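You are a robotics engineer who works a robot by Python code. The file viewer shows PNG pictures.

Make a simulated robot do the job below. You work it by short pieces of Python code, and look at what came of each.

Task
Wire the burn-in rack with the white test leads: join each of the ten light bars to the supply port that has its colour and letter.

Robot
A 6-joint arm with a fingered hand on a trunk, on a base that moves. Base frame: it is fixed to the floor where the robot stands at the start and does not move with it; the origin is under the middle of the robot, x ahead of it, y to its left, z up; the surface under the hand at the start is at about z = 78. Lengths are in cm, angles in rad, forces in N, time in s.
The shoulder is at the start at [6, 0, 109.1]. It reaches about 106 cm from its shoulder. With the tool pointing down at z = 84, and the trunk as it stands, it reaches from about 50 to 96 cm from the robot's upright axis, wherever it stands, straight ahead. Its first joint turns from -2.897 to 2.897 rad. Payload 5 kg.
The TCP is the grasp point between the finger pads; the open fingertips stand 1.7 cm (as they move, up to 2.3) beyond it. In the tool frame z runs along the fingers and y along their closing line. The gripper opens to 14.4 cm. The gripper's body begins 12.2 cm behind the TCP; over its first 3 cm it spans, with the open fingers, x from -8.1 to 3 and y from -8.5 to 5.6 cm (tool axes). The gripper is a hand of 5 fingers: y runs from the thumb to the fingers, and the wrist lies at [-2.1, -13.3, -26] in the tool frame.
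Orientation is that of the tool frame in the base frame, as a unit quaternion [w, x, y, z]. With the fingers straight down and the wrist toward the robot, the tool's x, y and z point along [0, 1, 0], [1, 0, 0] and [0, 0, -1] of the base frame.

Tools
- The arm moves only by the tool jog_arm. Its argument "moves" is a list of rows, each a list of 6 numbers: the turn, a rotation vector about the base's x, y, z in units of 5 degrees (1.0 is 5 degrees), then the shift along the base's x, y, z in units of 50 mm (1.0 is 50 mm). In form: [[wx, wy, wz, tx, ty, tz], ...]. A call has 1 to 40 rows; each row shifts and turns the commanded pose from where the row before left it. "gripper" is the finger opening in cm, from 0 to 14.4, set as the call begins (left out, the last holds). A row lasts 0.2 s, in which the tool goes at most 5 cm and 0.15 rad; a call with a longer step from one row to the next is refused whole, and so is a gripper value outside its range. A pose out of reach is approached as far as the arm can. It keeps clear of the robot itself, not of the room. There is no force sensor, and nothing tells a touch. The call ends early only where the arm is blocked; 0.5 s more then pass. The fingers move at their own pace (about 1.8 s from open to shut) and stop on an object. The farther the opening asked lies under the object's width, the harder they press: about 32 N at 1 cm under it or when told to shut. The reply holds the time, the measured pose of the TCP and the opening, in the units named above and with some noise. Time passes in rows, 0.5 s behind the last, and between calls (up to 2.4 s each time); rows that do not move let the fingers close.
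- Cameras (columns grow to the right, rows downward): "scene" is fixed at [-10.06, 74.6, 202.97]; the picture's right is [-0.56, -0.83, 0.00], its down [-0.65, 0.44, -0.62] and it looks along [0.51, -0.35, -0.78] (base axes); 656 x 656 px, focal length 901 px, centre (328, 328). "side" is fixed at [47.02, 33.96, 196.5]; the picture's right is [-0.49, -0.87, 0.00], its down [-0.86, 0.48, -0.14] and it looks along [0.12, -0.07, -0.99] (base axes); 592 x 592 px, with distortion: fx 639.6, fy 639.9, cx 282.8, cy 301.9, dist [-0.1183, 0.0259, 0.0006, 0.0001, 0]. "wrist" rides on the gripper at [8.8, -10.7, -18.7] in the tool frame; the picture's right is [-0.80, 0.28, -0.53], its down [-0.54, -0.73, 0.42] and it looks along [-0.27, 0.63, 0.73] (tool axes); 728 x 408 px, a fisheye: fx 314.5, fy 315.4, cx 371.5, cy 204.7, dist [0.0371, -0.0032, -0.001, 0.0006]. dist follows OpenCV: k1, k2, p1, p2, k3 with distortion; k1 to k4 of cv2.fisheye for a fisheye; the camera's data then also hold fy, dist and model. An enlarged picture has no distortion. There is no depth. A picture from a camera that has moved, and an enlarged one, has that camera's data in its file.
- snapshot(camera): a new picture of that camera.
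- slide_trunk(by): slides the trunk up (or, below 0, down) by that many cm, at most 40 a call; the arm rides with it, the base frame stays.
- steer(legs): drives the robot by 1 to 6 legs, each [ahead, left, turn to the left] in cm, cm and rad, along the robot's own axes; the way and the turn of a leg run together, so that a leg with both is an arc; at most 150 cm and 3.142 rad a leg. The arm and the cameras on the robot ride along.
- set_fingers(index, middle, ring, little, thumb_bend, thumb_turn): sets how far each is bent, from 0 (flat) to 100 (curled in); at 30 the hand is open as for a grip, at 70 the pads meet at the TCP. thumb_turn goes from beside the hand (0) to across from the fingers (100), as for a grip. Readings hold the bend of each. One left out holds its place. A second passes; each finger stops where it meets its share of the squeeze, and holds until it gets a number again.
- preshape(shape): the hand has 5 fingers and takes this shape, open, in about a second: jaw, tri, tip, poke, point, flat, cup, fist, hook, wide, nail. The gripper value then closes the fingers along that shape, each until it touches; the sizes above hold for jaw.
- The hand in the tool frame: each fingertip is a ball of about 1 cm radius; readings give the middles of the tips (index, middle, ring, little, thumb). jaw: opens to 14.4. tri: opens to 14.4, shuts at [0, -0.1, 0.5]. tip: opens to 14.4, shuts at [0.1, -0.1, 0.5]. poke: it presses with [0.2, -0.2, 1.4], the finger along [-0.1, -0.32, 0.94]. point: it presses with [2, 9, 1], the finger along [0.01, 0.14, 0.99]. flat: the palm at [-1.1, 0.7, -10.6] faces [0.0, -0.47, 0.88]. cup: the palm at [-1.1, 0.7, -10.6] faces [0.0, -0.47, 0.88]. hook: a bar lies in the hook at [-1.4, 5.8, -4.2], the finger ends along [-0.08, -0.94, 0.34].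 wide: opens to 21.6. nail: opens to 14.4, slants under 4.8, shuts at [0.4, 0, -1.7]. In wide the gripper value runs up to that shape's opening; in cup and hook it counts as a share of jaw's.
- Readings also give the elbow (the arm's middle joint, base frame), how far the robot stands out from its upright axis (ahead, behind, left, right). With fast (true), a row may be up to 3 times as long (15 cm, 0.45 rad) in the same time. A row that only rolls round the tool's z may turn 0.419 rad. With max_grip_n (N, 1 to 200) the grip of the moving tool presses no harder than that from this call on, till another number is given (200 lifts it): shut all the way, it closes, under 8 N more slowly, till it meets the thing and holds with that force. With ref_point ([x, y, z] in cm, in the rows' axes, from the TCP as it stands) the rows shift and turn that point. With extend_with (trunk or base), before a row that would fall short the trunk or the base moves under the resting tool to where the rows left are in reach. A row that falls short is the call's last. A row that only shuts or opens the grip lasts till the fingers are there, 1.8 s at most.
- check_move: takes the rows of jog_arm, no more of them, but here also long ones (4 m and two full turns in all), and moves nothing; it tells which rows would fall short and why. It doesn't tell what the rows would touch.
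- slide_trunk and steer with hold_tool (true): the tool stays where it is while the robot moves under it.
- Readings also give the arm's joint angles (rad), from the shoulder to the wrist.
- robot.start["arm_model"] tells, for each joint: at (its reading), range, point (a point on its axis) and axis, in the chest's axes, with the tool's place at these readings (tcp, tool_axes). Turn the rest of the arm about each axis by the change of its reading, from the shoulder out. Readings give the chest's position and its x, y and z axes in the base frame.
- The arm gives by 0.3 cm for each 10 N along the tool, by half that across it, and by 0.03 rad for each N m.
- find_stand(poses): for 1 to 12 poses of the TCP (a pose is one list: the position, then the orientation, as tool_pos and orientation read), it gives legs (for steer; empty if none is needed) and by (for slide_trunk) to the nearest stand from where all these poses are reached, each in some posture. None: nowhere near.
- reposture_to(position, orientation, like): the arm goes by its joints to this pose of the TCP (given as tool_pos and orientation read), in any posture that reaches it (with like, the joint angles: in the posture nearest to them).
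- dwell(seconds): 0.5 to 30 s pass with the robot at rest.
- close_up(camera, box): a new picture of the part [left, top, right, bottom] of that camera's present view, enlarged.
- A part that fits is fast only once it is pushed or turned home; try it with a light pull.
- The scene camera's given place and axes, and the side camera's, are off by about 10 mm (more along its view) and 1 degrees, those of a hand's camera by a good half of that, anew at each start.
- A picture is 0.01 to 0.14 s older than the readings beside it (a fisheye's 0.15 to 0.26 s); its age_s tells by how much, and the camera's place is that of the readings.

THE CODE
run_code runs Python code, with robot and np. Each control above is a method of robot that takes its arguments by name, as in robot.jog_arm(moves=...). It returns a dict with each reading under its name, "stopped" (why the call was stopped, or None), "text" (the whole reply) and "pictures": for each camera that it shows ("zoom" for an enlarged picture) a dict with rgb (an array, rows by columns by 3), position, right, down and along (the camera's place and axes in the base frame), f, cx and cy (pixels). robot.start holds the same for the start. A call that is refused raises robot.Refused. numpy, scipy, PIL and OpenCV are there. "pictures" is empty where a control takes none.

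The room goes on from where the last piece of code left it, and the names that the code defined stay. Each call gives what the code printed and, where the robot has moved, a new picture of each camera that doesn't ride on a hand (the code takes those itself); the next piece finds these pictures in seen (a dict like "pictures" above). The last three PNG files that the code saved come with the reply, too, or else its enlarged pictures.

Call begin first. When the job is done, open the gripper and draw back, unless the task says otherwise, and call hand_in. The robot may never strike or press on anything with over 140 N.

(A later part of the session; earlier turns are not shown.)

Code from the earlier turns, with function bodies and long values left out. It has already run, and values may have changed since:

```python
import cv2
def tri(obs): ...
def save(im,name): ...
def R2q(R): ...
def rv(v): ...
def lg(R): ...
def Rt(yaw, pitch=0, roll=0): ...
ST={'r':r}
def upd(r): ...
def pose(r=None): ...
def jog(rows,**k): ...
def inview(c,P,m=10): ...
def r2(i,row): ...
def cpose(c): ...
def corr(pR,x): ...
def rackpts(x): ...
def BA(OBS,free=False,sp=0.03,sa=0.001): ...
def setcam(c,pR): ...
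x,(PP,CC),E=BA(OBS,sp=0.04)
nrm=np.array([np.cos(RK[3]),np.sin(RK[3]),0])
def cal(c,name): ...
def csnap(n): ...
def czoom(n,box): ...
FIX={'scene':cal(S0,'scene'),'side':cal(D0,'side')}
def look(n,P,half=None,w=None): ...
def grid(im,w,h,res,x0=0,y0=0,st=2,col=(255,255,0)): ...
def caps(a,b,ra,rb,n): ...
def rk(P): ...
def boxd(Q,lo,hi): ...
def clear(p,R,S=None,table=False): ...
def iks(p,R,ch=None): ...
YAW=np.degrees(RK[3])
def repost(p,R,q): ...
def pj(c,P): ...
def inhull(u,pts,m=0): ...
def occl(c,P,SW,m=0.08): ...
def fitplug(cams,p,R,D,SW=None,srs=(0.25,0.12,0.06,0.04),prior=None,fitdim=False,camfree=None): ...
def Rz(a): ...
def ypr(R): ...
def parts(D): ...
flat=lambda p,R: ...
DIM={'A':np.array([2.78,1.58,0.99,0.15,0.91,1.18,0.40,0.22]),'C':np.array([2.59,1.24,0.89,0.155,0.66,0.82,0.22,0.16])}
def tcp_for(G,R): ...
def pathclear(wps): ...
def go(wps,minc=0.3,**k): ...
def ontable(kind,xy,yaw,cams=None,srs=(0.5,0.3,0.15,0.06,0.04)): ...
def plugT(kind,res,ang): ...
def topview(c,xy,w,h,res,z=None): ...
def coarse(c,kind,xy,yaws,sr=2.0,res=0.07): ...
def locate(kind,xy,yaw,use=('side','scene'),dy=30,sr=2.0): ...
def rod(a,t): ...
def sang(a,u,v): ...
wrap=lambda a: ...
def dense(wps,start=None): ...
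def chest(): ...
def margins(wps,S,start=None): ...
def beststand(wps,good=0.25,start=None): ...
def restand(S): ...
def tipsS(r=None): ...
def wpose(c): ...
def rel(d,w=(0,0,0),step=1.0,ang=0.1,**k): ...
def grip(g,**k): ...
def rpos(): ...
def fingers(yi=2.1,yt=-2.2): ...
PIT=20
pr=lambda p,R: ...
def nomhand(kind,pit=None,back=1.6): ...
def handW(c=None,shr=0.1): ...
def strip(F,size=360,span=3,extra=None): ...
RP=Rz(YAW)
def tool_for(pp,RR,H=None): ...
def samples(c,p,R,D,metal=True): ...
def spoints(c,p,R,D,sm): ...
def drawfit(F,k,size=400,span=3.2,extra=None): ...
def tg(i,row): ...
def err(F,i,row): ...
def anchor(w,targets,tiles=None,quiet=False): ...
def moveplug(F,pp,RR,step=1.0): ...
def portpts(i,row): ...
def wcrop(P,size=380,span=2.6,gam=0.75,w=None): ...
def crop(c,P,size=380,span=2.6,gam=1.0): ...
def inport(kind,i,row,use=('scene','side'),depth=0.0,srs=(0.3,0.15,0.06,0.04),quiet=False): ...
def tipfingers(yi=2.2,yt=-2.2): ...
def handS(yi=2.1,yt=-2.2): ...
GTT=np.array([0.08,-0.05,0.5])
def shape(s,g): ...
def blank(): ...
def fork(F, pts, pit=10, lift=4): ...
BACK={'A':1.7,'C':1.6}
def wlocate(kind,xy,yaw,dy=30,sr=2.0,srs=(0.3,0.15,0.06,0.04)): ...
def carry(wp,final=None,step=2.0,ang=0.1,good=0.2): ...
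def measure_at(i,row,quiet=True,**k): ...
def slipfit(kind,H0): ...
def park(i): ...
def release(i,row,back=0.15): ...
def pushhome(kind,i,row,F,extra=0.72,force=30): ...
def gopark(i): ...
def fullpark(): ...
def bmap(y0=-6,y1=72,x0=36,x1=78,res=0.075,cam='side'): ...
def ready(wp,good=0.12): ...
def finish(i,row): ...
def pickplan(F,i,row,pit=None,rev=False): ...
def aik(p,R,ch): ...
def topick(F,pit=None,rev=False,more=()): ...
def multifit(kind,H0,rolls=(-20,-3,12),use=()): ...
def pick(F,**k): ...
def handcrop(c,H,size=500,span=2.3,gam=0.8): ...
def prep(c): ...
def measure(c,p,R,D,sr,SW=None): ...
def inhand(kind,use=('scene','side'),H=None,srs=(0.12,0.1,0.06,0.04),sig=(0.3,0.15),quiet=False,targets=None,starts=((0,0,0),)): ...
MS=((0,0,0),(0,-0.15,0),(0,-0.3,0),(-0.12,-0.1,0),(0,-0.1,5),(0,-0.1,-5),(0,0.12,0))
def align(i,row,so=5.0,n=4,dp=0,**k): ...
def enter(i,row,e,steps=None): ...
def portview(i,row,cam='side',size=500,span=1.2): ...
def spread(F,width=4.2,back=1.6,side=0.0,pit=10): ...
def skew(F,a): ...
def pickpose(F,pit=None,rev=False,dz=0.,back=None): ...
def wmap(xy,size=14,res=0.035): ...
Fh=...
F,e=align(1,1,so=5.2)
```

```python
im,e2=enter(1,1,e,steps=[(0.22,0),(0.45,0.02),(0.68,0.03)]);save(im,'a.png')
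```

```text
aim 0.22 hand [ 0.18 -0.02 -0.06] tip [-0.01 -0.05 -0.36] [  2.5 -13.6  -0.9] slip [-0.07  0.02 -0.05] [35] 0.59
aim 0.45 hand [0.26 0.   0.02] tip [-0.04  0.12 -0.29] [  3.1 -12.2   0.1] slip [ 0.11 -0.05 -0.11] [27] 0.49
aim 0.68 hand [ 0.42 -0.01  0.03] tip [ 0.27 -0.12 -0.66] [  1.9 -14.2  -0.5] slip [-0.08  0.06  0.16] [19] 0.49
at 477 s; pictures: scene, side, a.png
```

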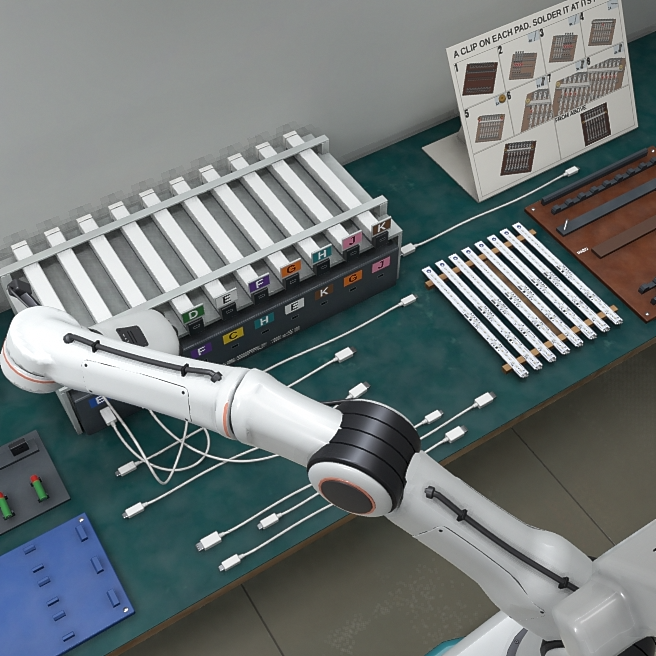

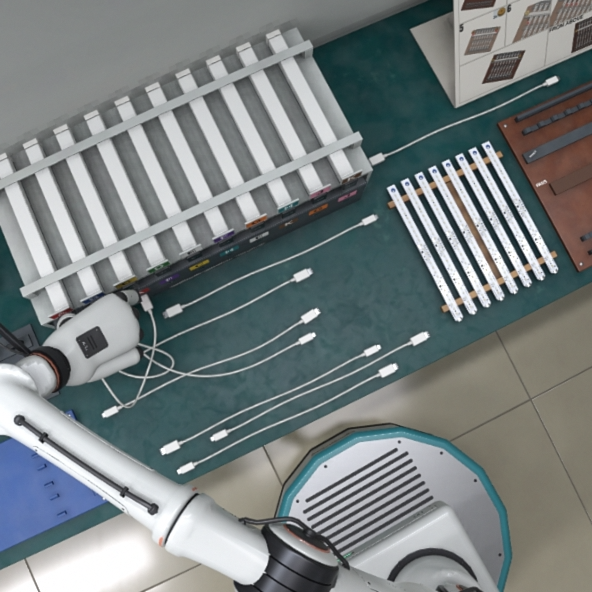

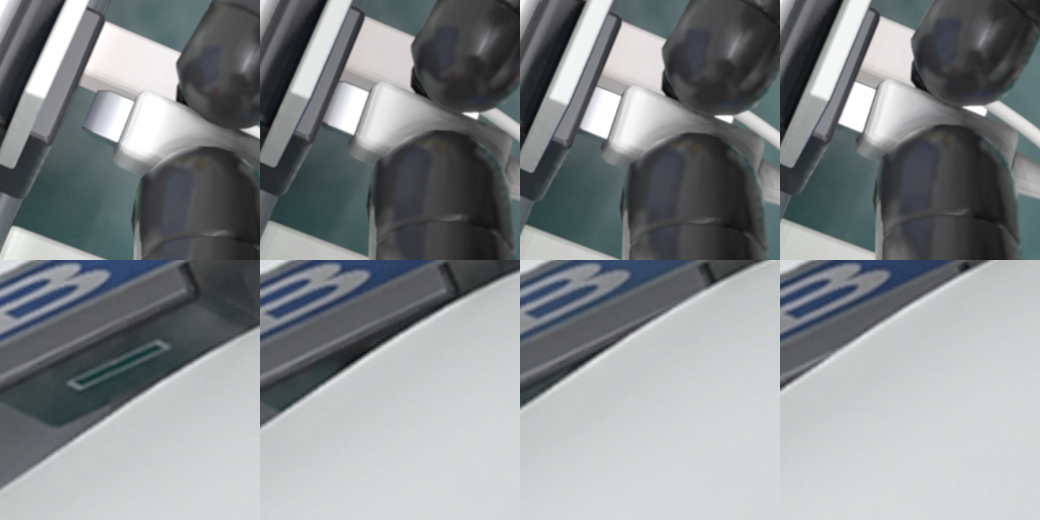

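```python
save(finish(1,1),'b.png')
```

```text
port 1 1 front [-0.068 -0.004  0.004] [19.   6.6  6.4] [56, 71] [64, 85]
regrip shift [ 0.06 -0.26 -0.09] [42]
push [(0.2, np.float64(0.03)), (0.4, np.float64(0.19)), (0.6, np.float64(0.35)), (np.float64(0.79), np.float64(0.39))] width 0.52 0.49
port 1 1 front [-0.105 -0.023  0.013] [17.2  4.9  7. ] [58, 76] [63, 85]
at 506 s; pictures: scene, side, b.png
```

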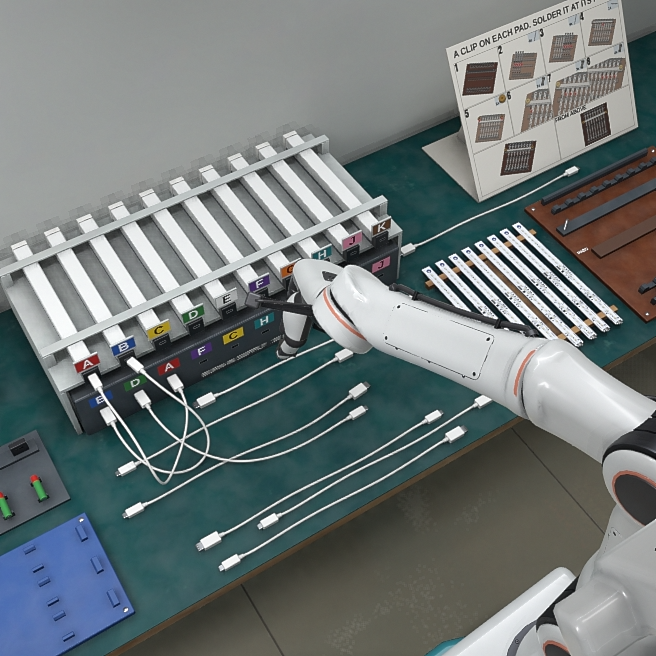

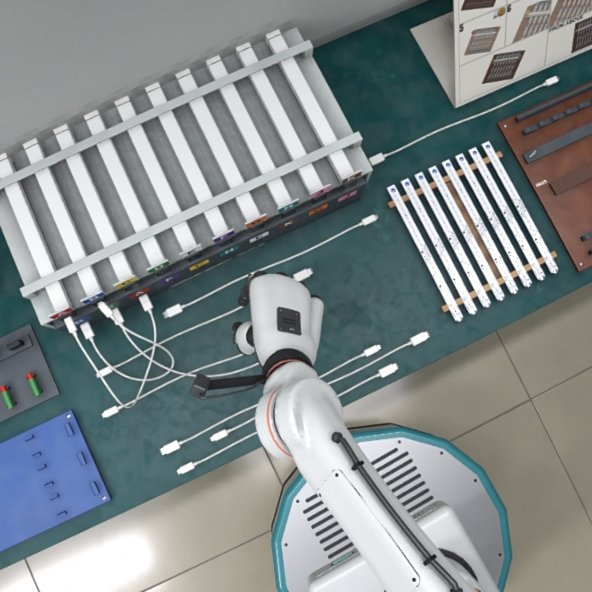

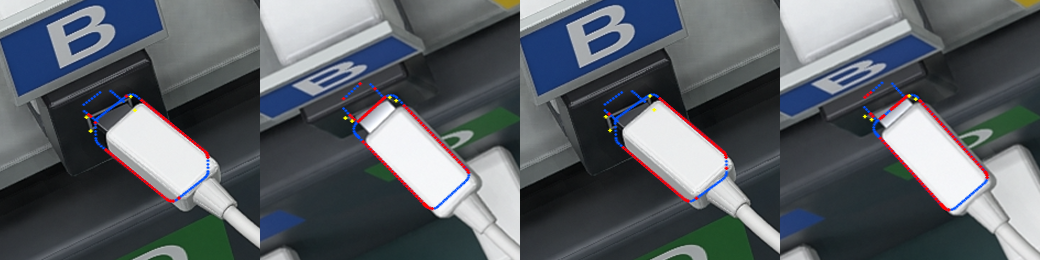

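```python
def inport(kind,i,row,use=('scene','side'),depth=None,srs=(0.15,0.1,0.06,0.04),quiet=False,cams=None):
    P=PP[i,row];cams=cams or [look(n,P-nrm*1.2) for n in use];best=None;D=DIM[kind]
    def one(d,yw,srs):
        R=RP@Rz(yw);return fitplug(cams,P+R[:,0]*d,R,D,srs=srs,camfree=[0.01]*len(cams),prior=lambda p,R:np.r_[(RP.T@(p-R[:,0]*((p-P)@nrm)-P))[1:]/0.08,lg(RP.T@R)/[0.08,0.15,0.3]])
    for yw in(0,10,-10,20,-20):
        for d in(0,-0.2,-0.4,-0.6):
            F=one(d,yw,(0.15,0.1))
            if best is None or sum(F['n'])>sum(best['n']): best=F
        if sum(best['n'])>150: break
    F=fitplug(cams,best['p'],best['R'],D,srs=(0.1,0.06,0.04),camfree=[0.01]*len(cams),prior=lambda p,R:np.r_[(RP.T@(p-R[:,0]*((p-P)@nrm)-P))[1:]/0.08,lg(RP.T@R)/[0.08,0.15,0.3]])
    if not quiet: print('port',i,row,'front',RP.T@(F['p']-P),ypr(RP.T@F['R']),F['n'],F['nt'])
    return F
F=inport('C',1,1);save(strip(F,450,2.5,portpts(1,1)),'a.png')
```

```text
port 1 1 front [-0.328 -0.125 -0.05 ] [17.1  6.1 -1.7] [106, 91] [111, 114]
at 506 s; pictures: a.png
```

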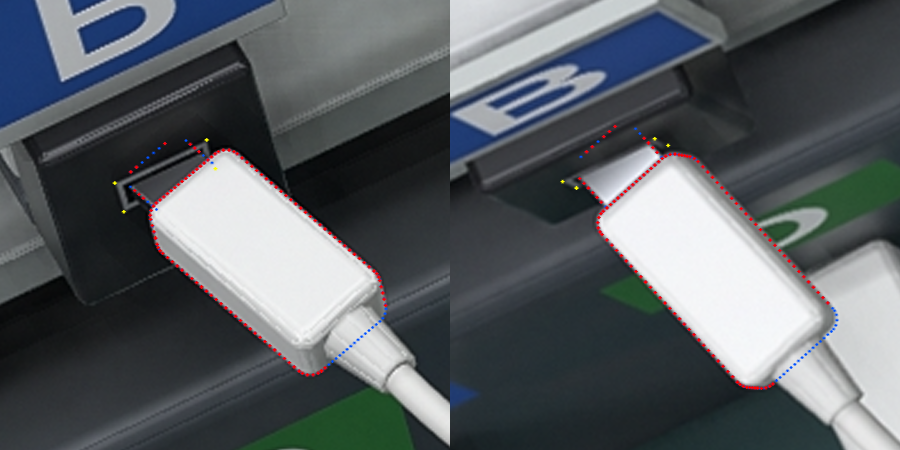

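```python
def pushhome(kind,i,row,F,extra=0.72,force=30):
    D=DIM[kind];gap=-(RP.T@(F['p']-PP[i,row]))[0];yw=ypr(RP.T@F['R'])[0];yw=yw if abs(yw)>6 else 0
    Ri=Rt(YAW+yw*0.6,PIT);Gq=F['p']-F['R'][:,0]*BACK[kind];t=Gq-Ri@GTT
    wp=[(t+[0,0,5]-nrm*7,Ri),(t+[0,0,2.5]-nrm*1.0,Ri)]
    S=beststand(wp+[(t+nrm,Ri)],start=pose())
    if S[2]<0.15 and S[1]>S[2]+0.03: print('restand',S);restand(S[0])
    go(wp[:1]);shape('tip',D[1]+1.2);go(wp[1:],step=1.5);go([(t-nrm*0.1,Ri)],step=0.7);upd(robot.dwell(seconds=0.5))
    w=csnap('wrist');c=look('wrist',Gq,w=w);pt,Rt_=wpose(c)
    Fw=fitplug([c],F['p'],F['R'],D,SW=handW(c),prior=lambda p,R:np.r_[(p[2]-F['p'][2])/0.02,(p-F['p'])/0.12,lg(F['R'].T@R)/0.01],srs=(0.2,0.1,0.05))
    ft=np.array(ST['r']['fingertips']);mid=(ft[0]+ft[4])/2+[0,0.075,0];mid[[0,2]]=GTT[[0,2]]
    ok=Fw['n'][0]>35 and np.linalg.norm(Fw['p']-F['p'])<0.3
    d=(Fw['p'] if ok else F['p'])-F['R'][:,0]*BACK[kind]-(pt+Rt_@mid);d[2]=Gq[2]-((pt[2]+rpos()[2])/2+(Rt_@mid)[2])
    print('regrip shift',(RP.T@d).round(2),Fw['n'],ok)
    rel(d);grip(0,max_grip_n=force if not yw else 10);r=jog([[0.]*6]*2)
    if r['grip_width']<0.25: raise RuntimeError('regrip empty')
    off=RP.T@(Gq-PP[i,row]);off[0]=-0.05
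    if yw or np.linalg.norm(off)>0.12:
        Rn=Rt(YAW,PIT);rel(-RP@off+(Ri-Rn)@GTT,lg(Rn@Ri.T),step=0.12,ang=0.04);grip(0,max_grip_n=force)
    p0=(rpos()+wpose(csnap('wrist'))[0])/2;x=0;log=[]
    while x<gap+extra-0.01:
        s=min(0.2,gap+extra-x);rel(nrm*s,step=0.1);x+=s;m=float((rpos()-p0)@nrm);log.append((round(float(x),2),round(m,2)))
        if x-m>0.7: break
    print('push',log,'width',r['grip_width'],ST['r']['grip_width'])
    rel(-nrm*max(0,x-m-0.05),step=0.15);grip(D[1]+1.2);rel([0,0,3],step=0.8);rel(-nrm*4+[0,0,2],step=1.5)
pushhome('C',1,1,F);gopark(1);F=inport('C',1,1);save(strip(F,300,2.5,portpts(1,1)),'a.png')
```

```text
regrip shift [ 0.2  -0.08  0.05] [69] True
push [(0.2, 0.08), (0.4, 0.13), (0.6, 0.44), (0.8, 0.48), (1.0, 0.63), (1.05, 0.63)] width 1.0 0.83
port 1 1 front [-0.03   0.011 -0.005] [3.3 0.7 0.8] [104, 104] [104, 105]
at 532 s; pictures: scene, side, a.png
```

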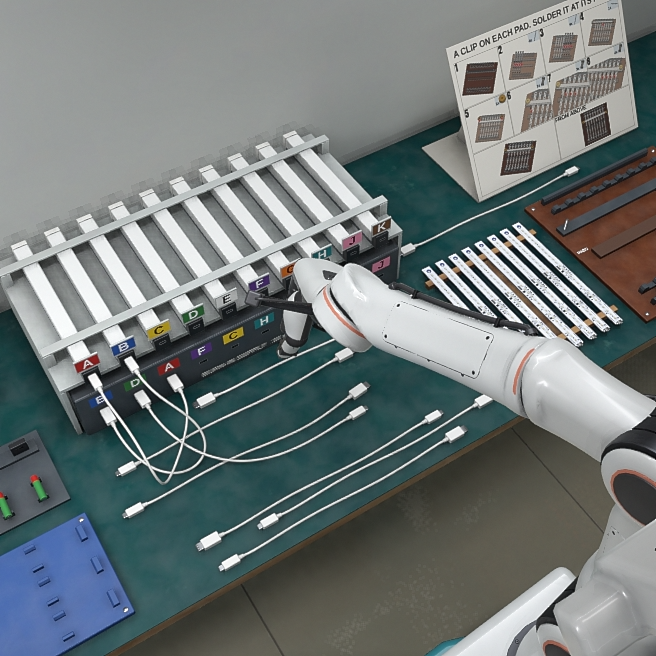

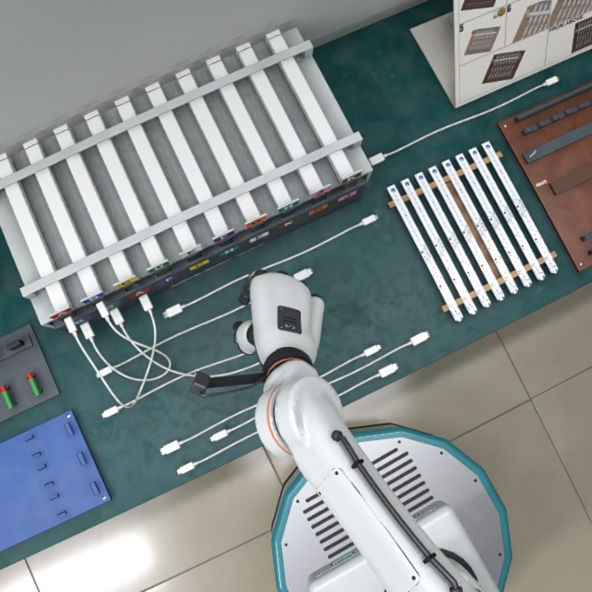

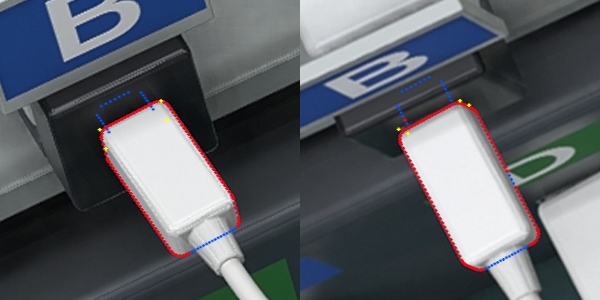

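```python
fullpark();F=locate('A',(56.1,22.2),-90)
topick(F)
fork(F,[(56.0,19,-92),(55.3,15,-93)])
shape('nail',2.4);F=wlocate('A',(55.3,15),-92,dy=40);print(clear(*pickpose(F)))
save(wmap((55,18)),'a.png')
```

```text
[(0.95, array([56.1 , 22.34]), np.int64(-85)), (0.93, array([56.1 , 22.41]), np.int64(-85))]
A front [56.17  20.962 78.369] [-86.4   0.2   1.3] [107, 122] [126, 122]
wrist sees A 0.94 [55.412 13.621 78.524] [-96.9  -0.6  -0.2] [79] [79]
(-1.33, 81)
at 558 s; pictures: scene, side, a.png
```

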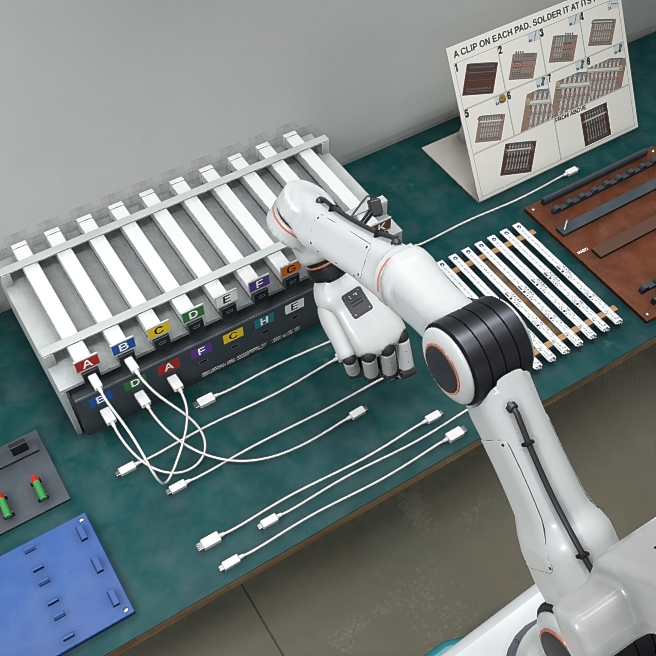

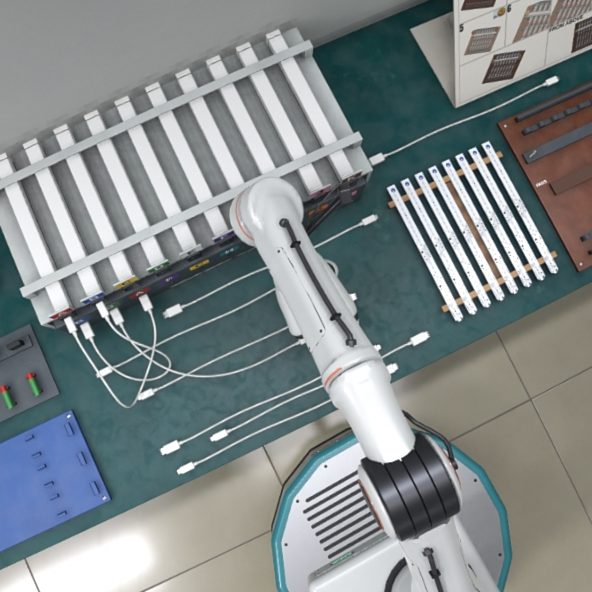

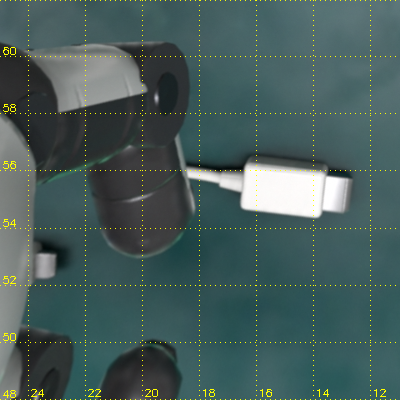

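```python
def apick(F,**k):
    ST['yo']=0
    for yo in (0,4,8,12,16,20,24):
        ST['yo']=yo*(1 if ypr(F['R'])[0]<0 else -1)
        if clear(*pickpose(F))[0]>=0.5: break
    print('skew',ST['yo'],clear(*pickpose(F)))
    try:
        ready([pickpose(F,dz=6),pickpose(F)],0.1)
        return pick(F,op=DIM[F['kind']][1]+0.8+0.012*abs(ST['yo']),force=k.pop('force',20 if F['kind']=='A' else 16),**k)
    finally: ST['yo']=0
Fh=apick(F)
carry([([54,8,85],Rz(-85)),([53,-2,88],Rz(-80))],step=1.2)
save(bmap(10,70,44,78,0.09,'scene'),'a.png');print(ST['r']['grip_width'])
```

```text
skew 16 (0.72, 81)
hover fit [-0.038 -0.11   0.012] [-96.2   1.1   0. ] [88] [88]
down: aim 77.5 read 77.79 77.46
width 1.3 1.05
in hand [ 1.829  0.141 -0.66 ] ypr [-7.1 -0.3 35.7] pinch [-1.753  0.209  0.418] [61] [64]
refit [ 1.783  0.062 -0.47 ] [-5.8  1.1 -1.9] [66] [67]
1.04
at 570 s; pictures: scene, side, a.png
```

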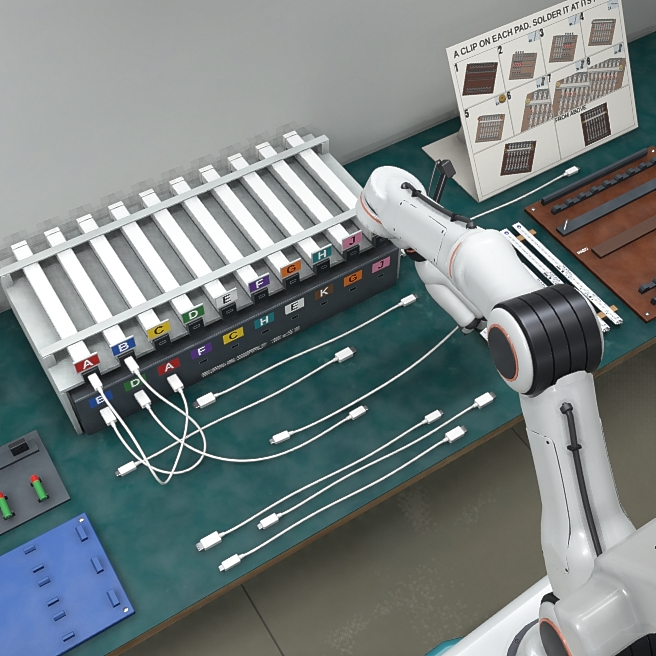

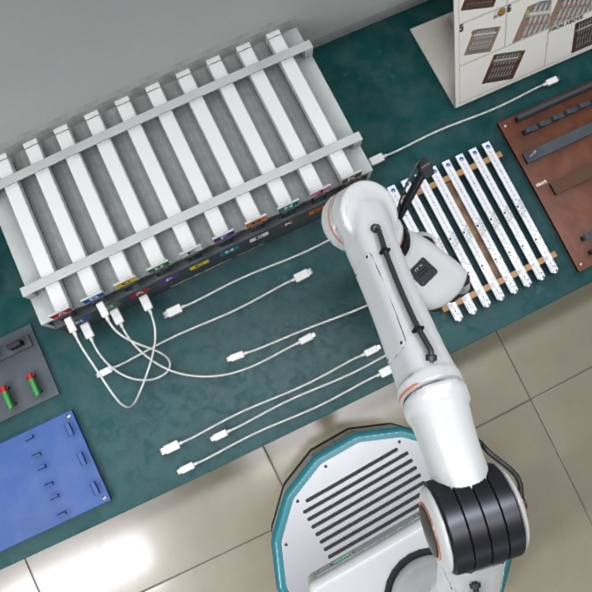

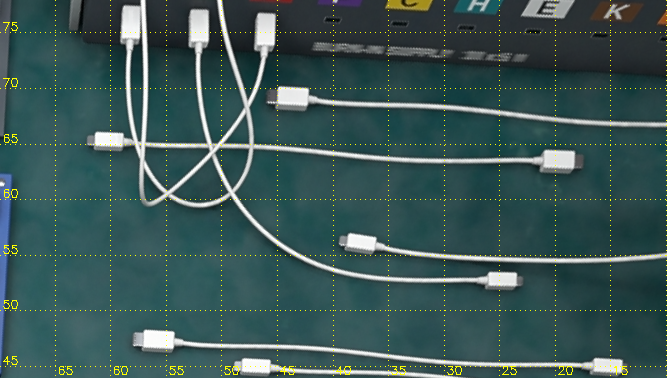

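```python
carry([([57,6,100],Rz(-60)),([59,14,112],Rz(-30))],step=1.5)
carry([([60,18,123],Rz(-10))],step=1.2)
carry([([59,20,123],Rz(30)),([57,21,123],Rz(75))],step=1.0,ang=0.06)
upd(robot.dwell(seconds=5))
c=czoom('scene',[330,200,530,400]);save(c['rgb'],'a.png');print(ST['r']['grip_width'],chest())
```

```text
0.94 [-3.81 27.92 98.89]
at 589 s; pictures: scene, side, a.png
```

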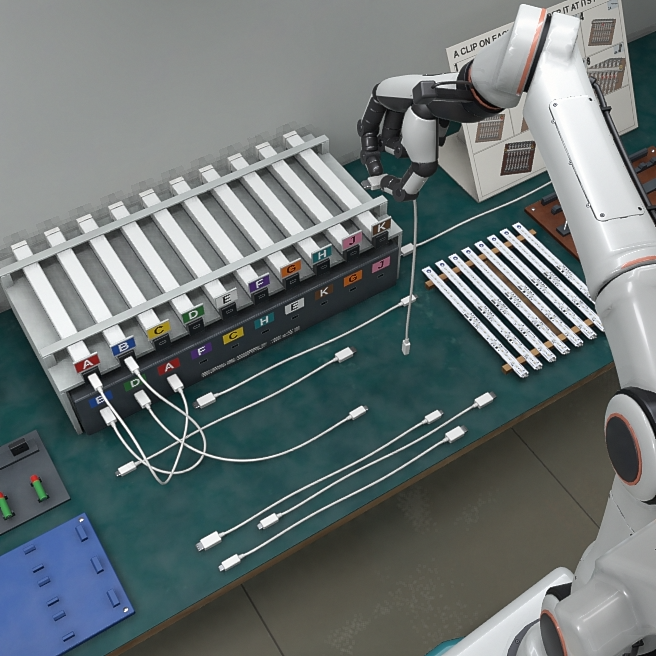

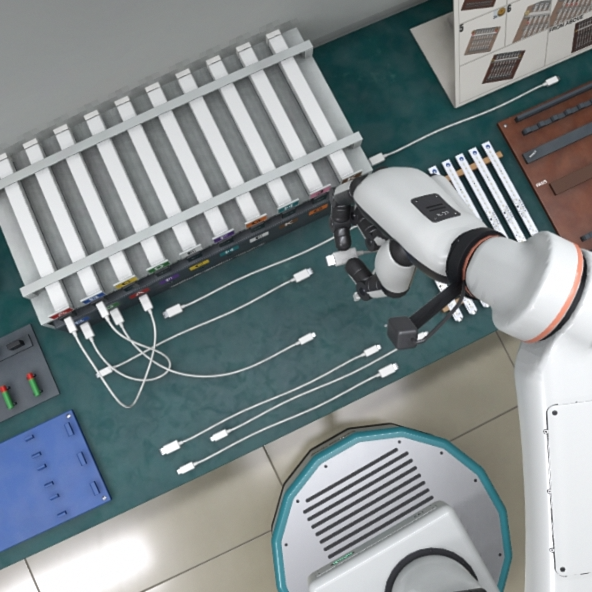

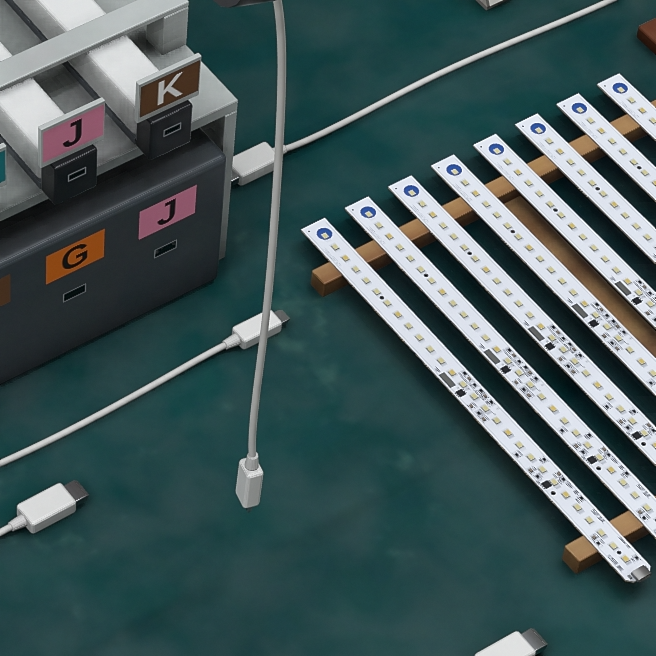

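```python
Ph,rs=tri([(FIX['scene'],(406,347)),(FIX['side'],(357,297))]);p,R=pose();held=p+R@ST['H'][0];print(Ph,rs,held,Ph-held)
def lay(land,yaw,to,n=7,hang=(-7.3,-39.5)):
    # land: where the free tip is to touch; the held plug then sinks while it moves along 'to'
    u=Rz(yaw)[:,0];top=np.r_[np.array(land)-u[:2]*hang[0],78-hang[1]+1.5]
    return top,u
off=Rz(75).T@(Ph-held);print(off)
```

```text
[54.427 14.109 85.993] [0.01, 0.01] [ 56.907  20.908 123.023] [ -2.48   -6.798 -37.03 ]
[ -7.208   0.636 -37.03 ]
at 589 s; pictures: none, as the robot has not moved
```

```python
carry([([56,16.7,120],Rz(87))],step=0.8,ang=0.05);upd(robot.dwell(seconds=3))
carry([([56,17,117],Rz(87)),([56,22,113.5],Rz(87)),([56.5,29,108],Rz(87)),([57.5,35,100],Rz(80)),([60,40,93],Rz(55))],step=1.0,ang=0.06)
im=crop(look('scene',[55,11,78]),np.array([55,11,78.]),300,6)
carry([([64,42,88],Rz(15)),(PP[3,0]-5.5*nrm+[0,0,2],RP),(PP[3,0]-5.0*nrm,RP)],final=(PP[3,0],RP),step=1.5)
save(im,'b.png')
F,e=align(3,0,so=5.0);save(strip(F,300,2.3),'a.png')
```

```text
tip [-4.12   0.105 -0.14 ] [ 1.6  3.9 -1.9] in hand [ 1.836  0.006 -0.377] [-4.   4.9 -3.7] anch 7 [64, 46] [66, 57] sd [0.004 0.011 0.023]
tip [-4.141  0.148  0.018] [ 0.   1.  -2.8] in hand [ 1.813 -0.027 -0.316] [-4.1  5.8 -6.7] anch 4 [58, 30] [67, 39] sd [0.005 0.011 0.024]
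tip [-4.081 -0.051 -0.022] [ 0.  -1.  -1.5] in hand [ 1.796 -0.045 -0.298] [-3.9  4.8 -8.4] anch 6 [59, 26] [70, 38] sd [0.005 0.01  0.026]
at 609 s; pictures: scene, side, b.png, a.png
```

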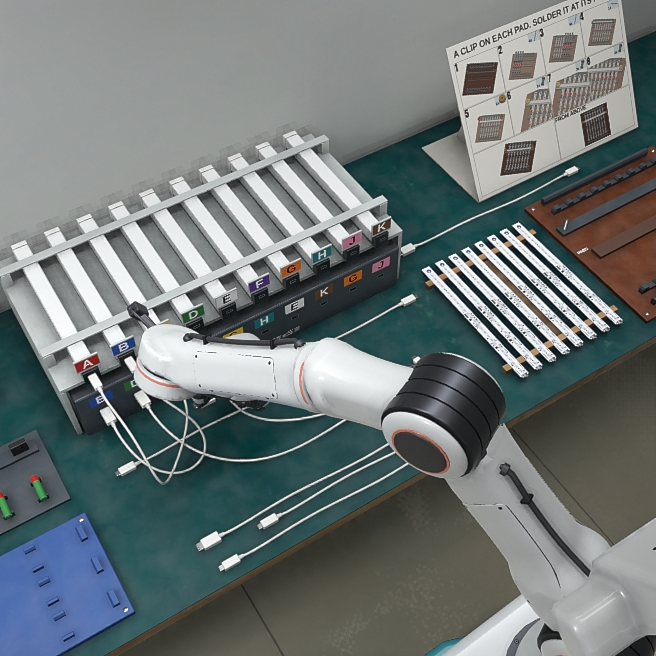

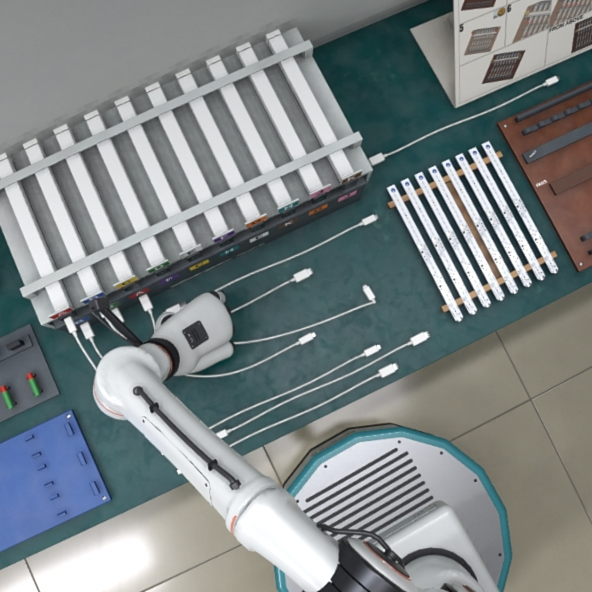

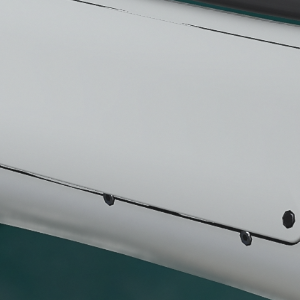

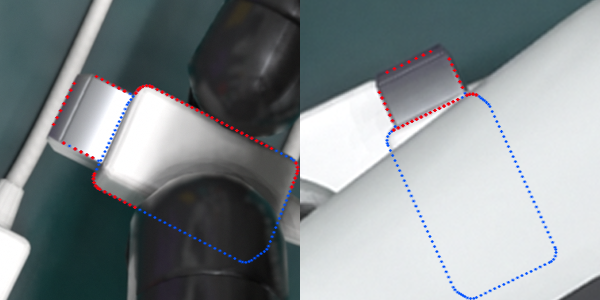

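```python
def fixroll(H,ro=-3.0):
    y,p_,r_=ypr(Rt(0,PIT)@H[1]);return H[0],H[1]@rv([np.radians(ro-r_),0,0])
def align(i,row,so=5.0,n=4,dp=0,**k):
    Rg=RP@rv([0,np.radians(dp),0])
    for it in range(n):
        ST['H']=fixroll(ST['H'])
        F,e,a=measure_at(i,row,starts=MS if it==0 else MS[:2]+MS[-1:],sig=(0.15,np.array([0.005,0.06,0.06])),**k);ST['F']=F
        if len(F['n'])<2 or F['n'][0]<36 or F['n'][1]<20 or F['na']<1: save(strip(F,450,2.3),'a.png');raise RuntimeError('poor measurement')
        ST['H']=F['H']
        if it>0 and abs(e[1])<0.07 and abs(e[2])<0.08 and abs(a[0])<2 and abs(a[1]+dp)<2.5 and abs(a[2])<2.5: break
        if it<n-1: moveplug(F,PP[i,row]-(so-F['D'][4])*nrm-Rg[:,0]*F['D'][4],Rg)
    return F,e
F,e=align(3,0,so=5.0);save(np.hstack([strip(F,400,2.3),crop(look('side',[55,11,79]),np.array([55,11,79.]),400,5)]),'a.png')
```

```text
tip [-4.085 -0.038 -0.005] [ 0.1 -1.1  3.8] in hand [ 1.801 -0.054 -0.315] [-3.8  4.8 -3.1] anch 6 [56, 25] [66, 37] sd [0.005 0.01  0.026]
tip [-4.126  0.051 -0.036] [ 0.5  1.1 -0.2] in hand [ 1.79  -0.08  -0.327] [-3.4  5.9 -3.2] anch 4 [57, 25] [70, 37] sd [0.005 0.011 0.024]
at 611 s; pictures: scene, side, a.png
```

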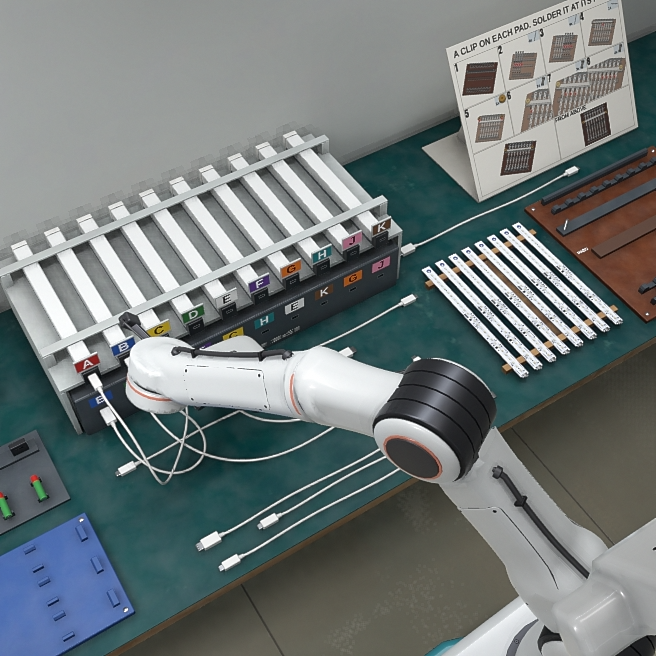

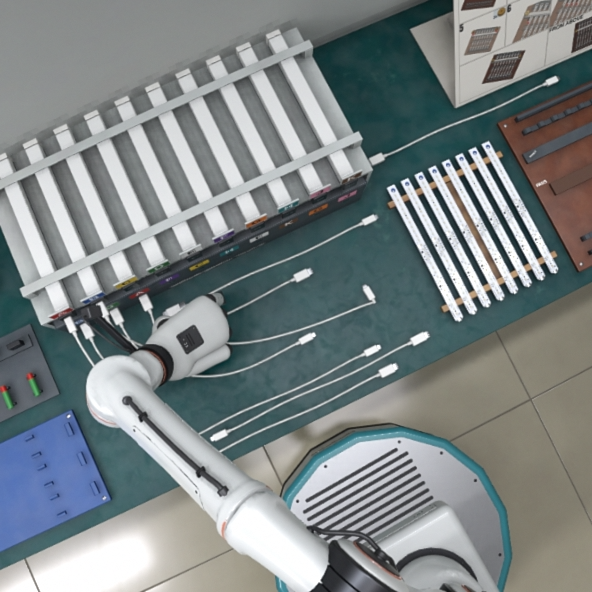

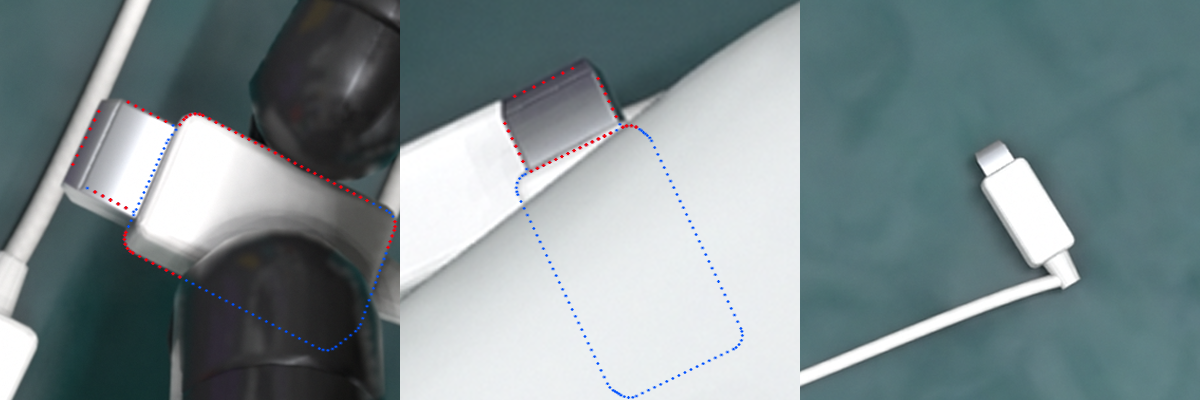

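```python
rel(-nrm*2.4)
ST['H']=fixroll(ST['H']);F,e,a=measure_at(3,0,starts=MS,sig=(0.15,np.array([0.005,0.1,0.06])))
save(strip(F,500,2.3),'a.png');print(ST['r']['grip_width'])
```

```text
tip [-6.484  0.031  0.095] [ 1.1  4.9 -0.2] in hand [ 1.796 -0.105 -0.398] [-2.6  9.7 -3.3] anch 7 [52, 56] [61, 57] sd [0.005 0.011 0.025]
0.97
at 612 s; pictures: scene, side, a.png
```

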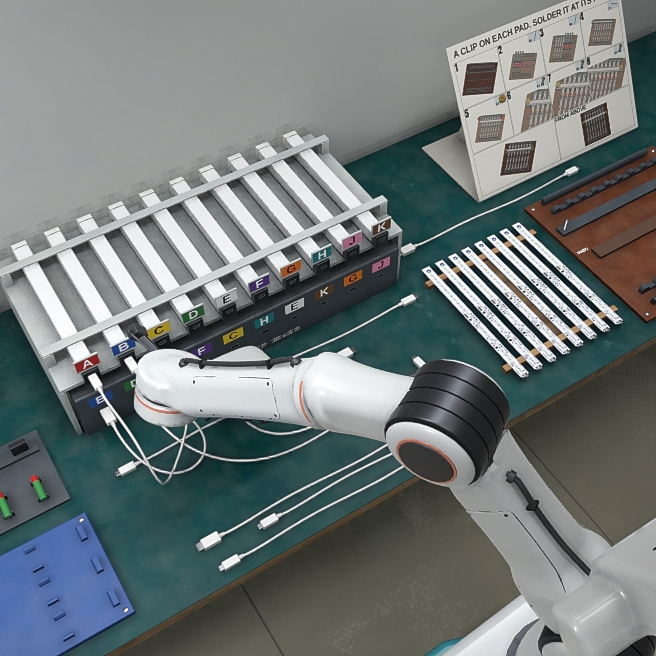

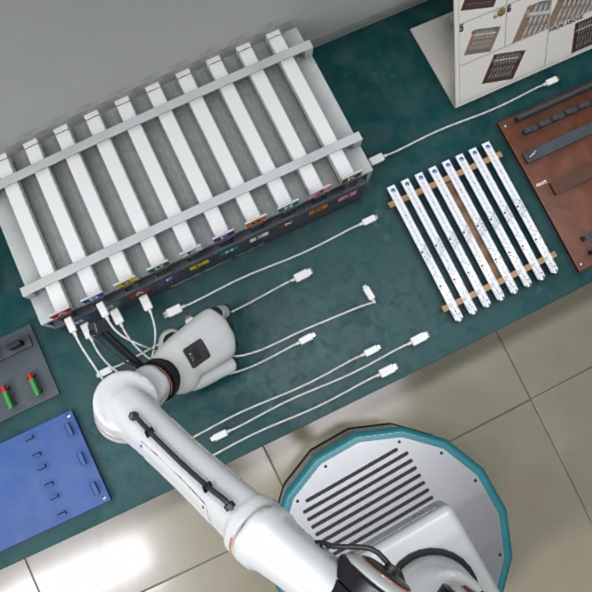

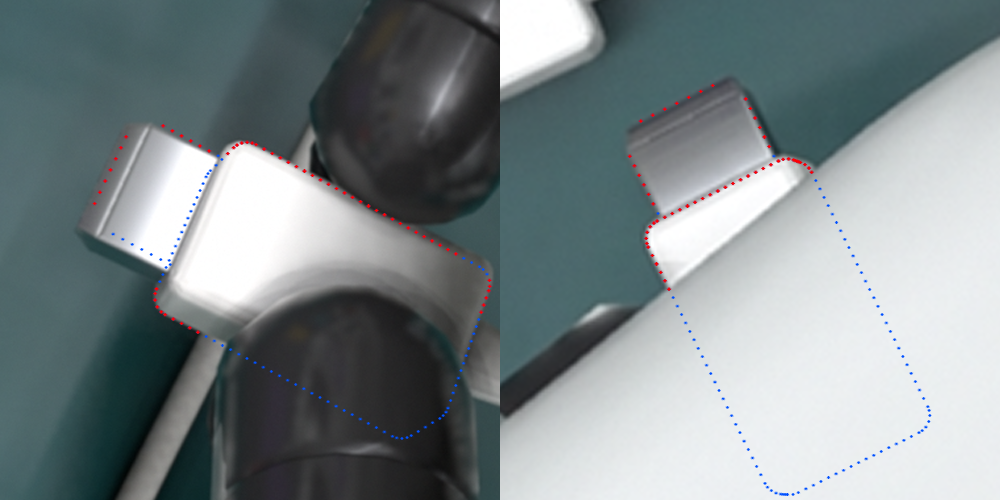

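```python
def rollscan(F,rolls=(2,-3,-8,-13,-18)):
    pt,Rt_=F['tool'];out=[];SW=np.c_[pt+tipsS()[:,:3]@Rt_.T,tipsS()[:,3]-0.1]
    for ro in rolls:
        best=None
        for dp,dz in((0,0),(-5,-0.12),(4,0)):
            hp,hR=fixroll(F['H'],ro);R=Rt_@hR@rv([0,-np.radians(dp),0]);p=F['p']+[0,0,dz]
            Fk=fitplug(F['cams'],p,R,F['D'],SW=SW,prior=lambda pp,RR:np.r_[(pp-p)/0.3,lg(R.T@RR)/[0.003,0.15,0.1]],camfree=[0]+[0.015]*(len(F['cams'])-1),srs=(0.12,0.09,0.06,0.04))
            E=np.concatenate([((pj(c,spoints(c,Fk['p'],Fk['R'],Fk['D'],m[0])[0])-m[1])*m[2]).sum(1)/m[3] for c,m in zip(Fk['cams'],Fk['M']) if m[0]]);Fk['score']=float(np.exp(-0.5*(E/0.012)**2).sum())
            if best is None or Fk['score']>best['score']: best=Fk
        best['H']=(Rt_.T@(best['p']-pt),Rt_.T@best['R']);best['tool']=F['tool'];best['kind']=F['kind'];out.append(best)
    return out
Fs=rollscan(F)
for k in Fs: print(round(k['score'],1),k['n'],k['H'][0],ypr(Rt(0,PIT)@k['H'][1]),err(k,3,0))
Fb=max(Fs,key=lambda k:k['score']);save(strip(Fb,500,2.3),'a.png')
```

```text
80.5 [54, 50] [ 1.809 -0.126 -0.436] [-2.9  9.2  2.2] (array([-6.482,  0.045,  0.127]), array([0.8, 4.4, 5.2]))
82.6 [52, 57] [ 1.796 -0.11  -0.407] [-2.4 10.1 -3. ] (array([-6.488,  0.038,  0.11 ]), array([1.2, 5.3, 0.1]))
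85.6 [62, 51] [ 1.785 -0.088 -0.326] [-1.8  6.2 -8.1] (array([-6.471,  0.034, -0.033]), array([ 2. ,  1.5, -4.9]))
89.7 [65, 48] [ 1.787 -0.064 -0.287] [ -2.7   4.5 -12.8] (array([-6.458,  0.001, -0.099]), array([ 1.2, -0.3, -9.7]))
74.6 [56, 42] [ 1.789 -0.047 -0.274] [ -3.    3.8 -17.7] (array([-6.451, -0.02 , -0.123]), array([  0.9,  -1. , -14.7]))
at 612 s; pictures: a.png
```

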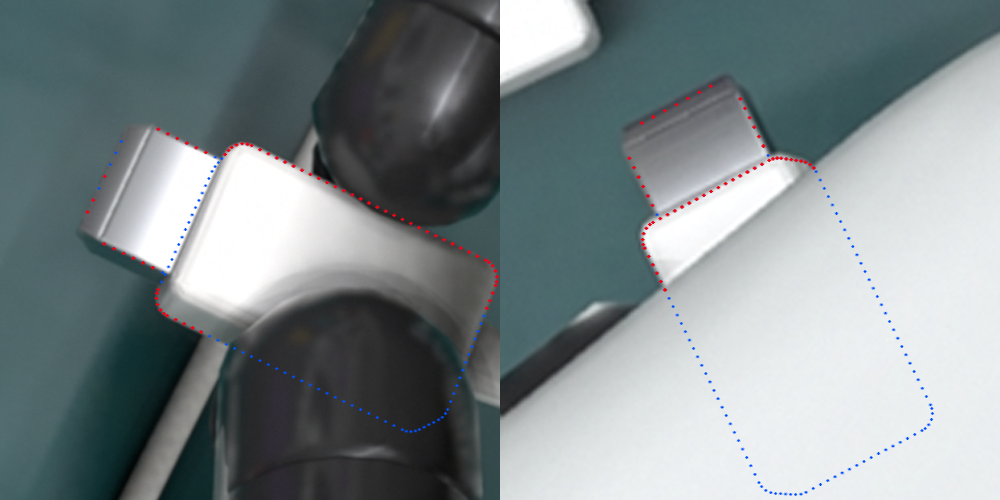

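```python
def align(i,row,so=5.0,n=4,dp=0,scan=True,**k):
    Rg=RP@rv([0,np.radians(dp),0])
    for it in range(n):
        F,e,a=measure_at(i,row,starts=MS if it==0 else MS[:2]+MS[-1:],sig=(0.15,np.array([0.03,0.08,0.06])),**k);ST['F']=F
        if len(F['n'])<2 or F['n'][0]<30 or F['n'][1]<20 or F['na']<1: save(strip(F,450,2.3),'a.png');raise RuntimeError('poor measurement')
        if it==0 and scan:
            Fs=rollscan(F,(1,-3,-7,-11,-15));Fb=max(Fs,key=lambda k:k['score']);print('rollscan',[round(k['score']) for k in Fs]);Fb['na']=F['na'];F=Fb;e,a=err(F,i,row);print(' ->',e,a)
        ST['H']=F['H']
        if it>0 and abs(e[1])<0.07 and abs(e[2])<0.08 and abs(a[0])<2 and abs(a[1]+dp)<2.5 and abs(a[2])<2.5: break
        if it<n-1: moveplug(F,PP[i,row]-(so-F['D'][4])*nrm-Rg[:,0]*F['D'][4],Rg)
    return F,e
ST['H']=Fb['H']
F,e=align(3,0,so=7.0);save(strip(F,400,2.3),'a.png')
```

```text
tip [-6.483  0.018 -0.081] [ 1.6  0.4 -7.6] in hand [ 1.785 -0.071 -0.296] [ -2.4   5.2 -10.7] anch 7 [63, 47] [68, 57] sd [0.005 0.011 0.023]
rollscan [80, 79, 87, 96, 85]
 -> [-6.477  0.012 -0.098] [ 1.2 -0.4 -7.9]
tip [-6.093  0.128  0.008] [ 1.4  0.1 -0.1] in hand [ 1.754 -0.101 -0.254] [ -1.3   4.3 -11.1] anch 7 [68, 48] [75, 61] sd [0.005 0.009 0.029]
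tip [-6.15   0.02  -0.007] [ 0.4 -0.3  0.4] in hand [ 1.75  -0.115 -0.256] [ -0.9   3.8 -10.6] anch 7 [65, 49] [69, 62] sd [0.005 0.009 0.029]
at 615 s; pictures: scene, side, a.png
```

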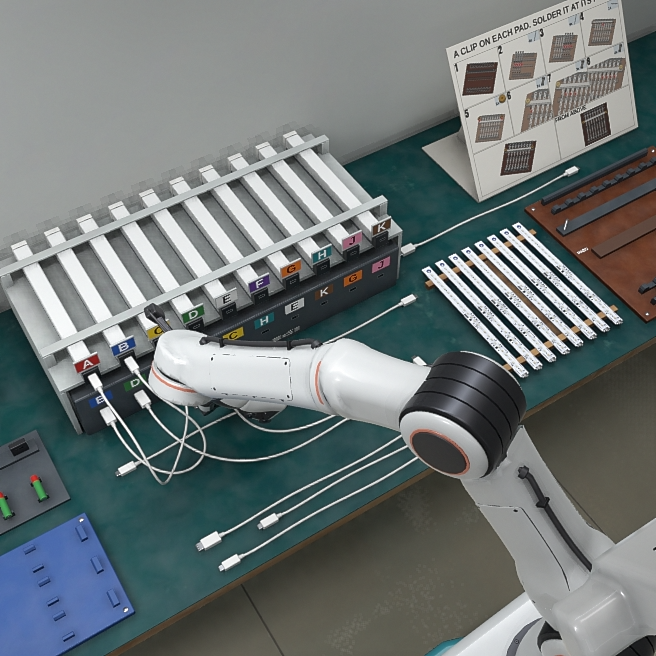

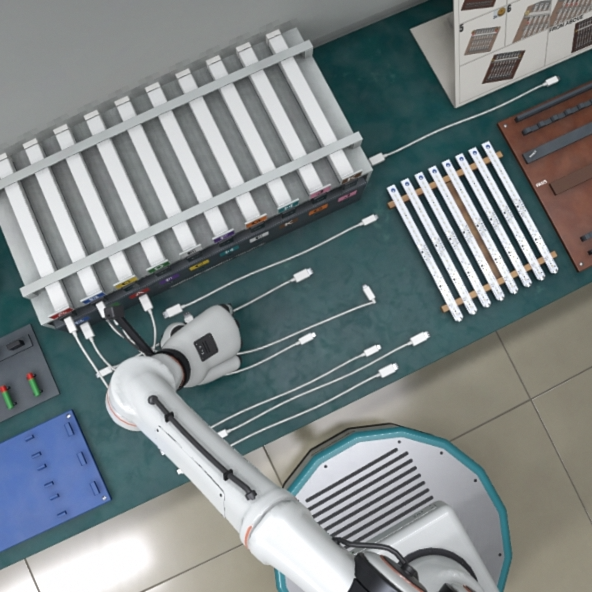

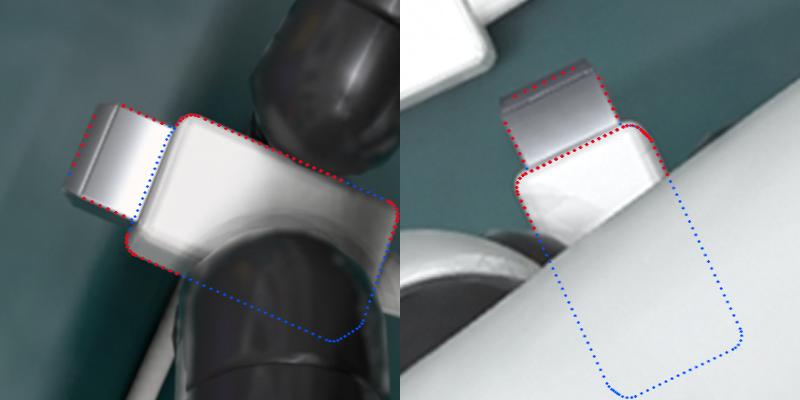

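```python
print(clear(*tool_for(PP[3,0]-0.0*nrm,RP)))
im,e2=enter(3,0,e);save(im,'a.png')
```

```text
(0.58, 5)
aim 0.3 hand [0.13 0.01 0.  ] tip [ 0.12  0.08 -0.02] [0.4 0.3 1.3] slip [ 0.07 -0.03 -0.01] [36] 0.96
aim 0.6 hand [ 0.31 -0.01  0.  ] tip [ 0.37 -0.17  0.16] [ 0.8 -0.   0.8] slip [ 0.1  -0.03  0.06] [34] 0.88
aim 0.9 hand [0.54 0.01 0.24] tip [0.5  0.02 0.15] [1.8 0.6 1. ] slip [ 0.19 -0.07  0.04] [31] 0.87
at 621 s; pictures: scene, side, a.png
```

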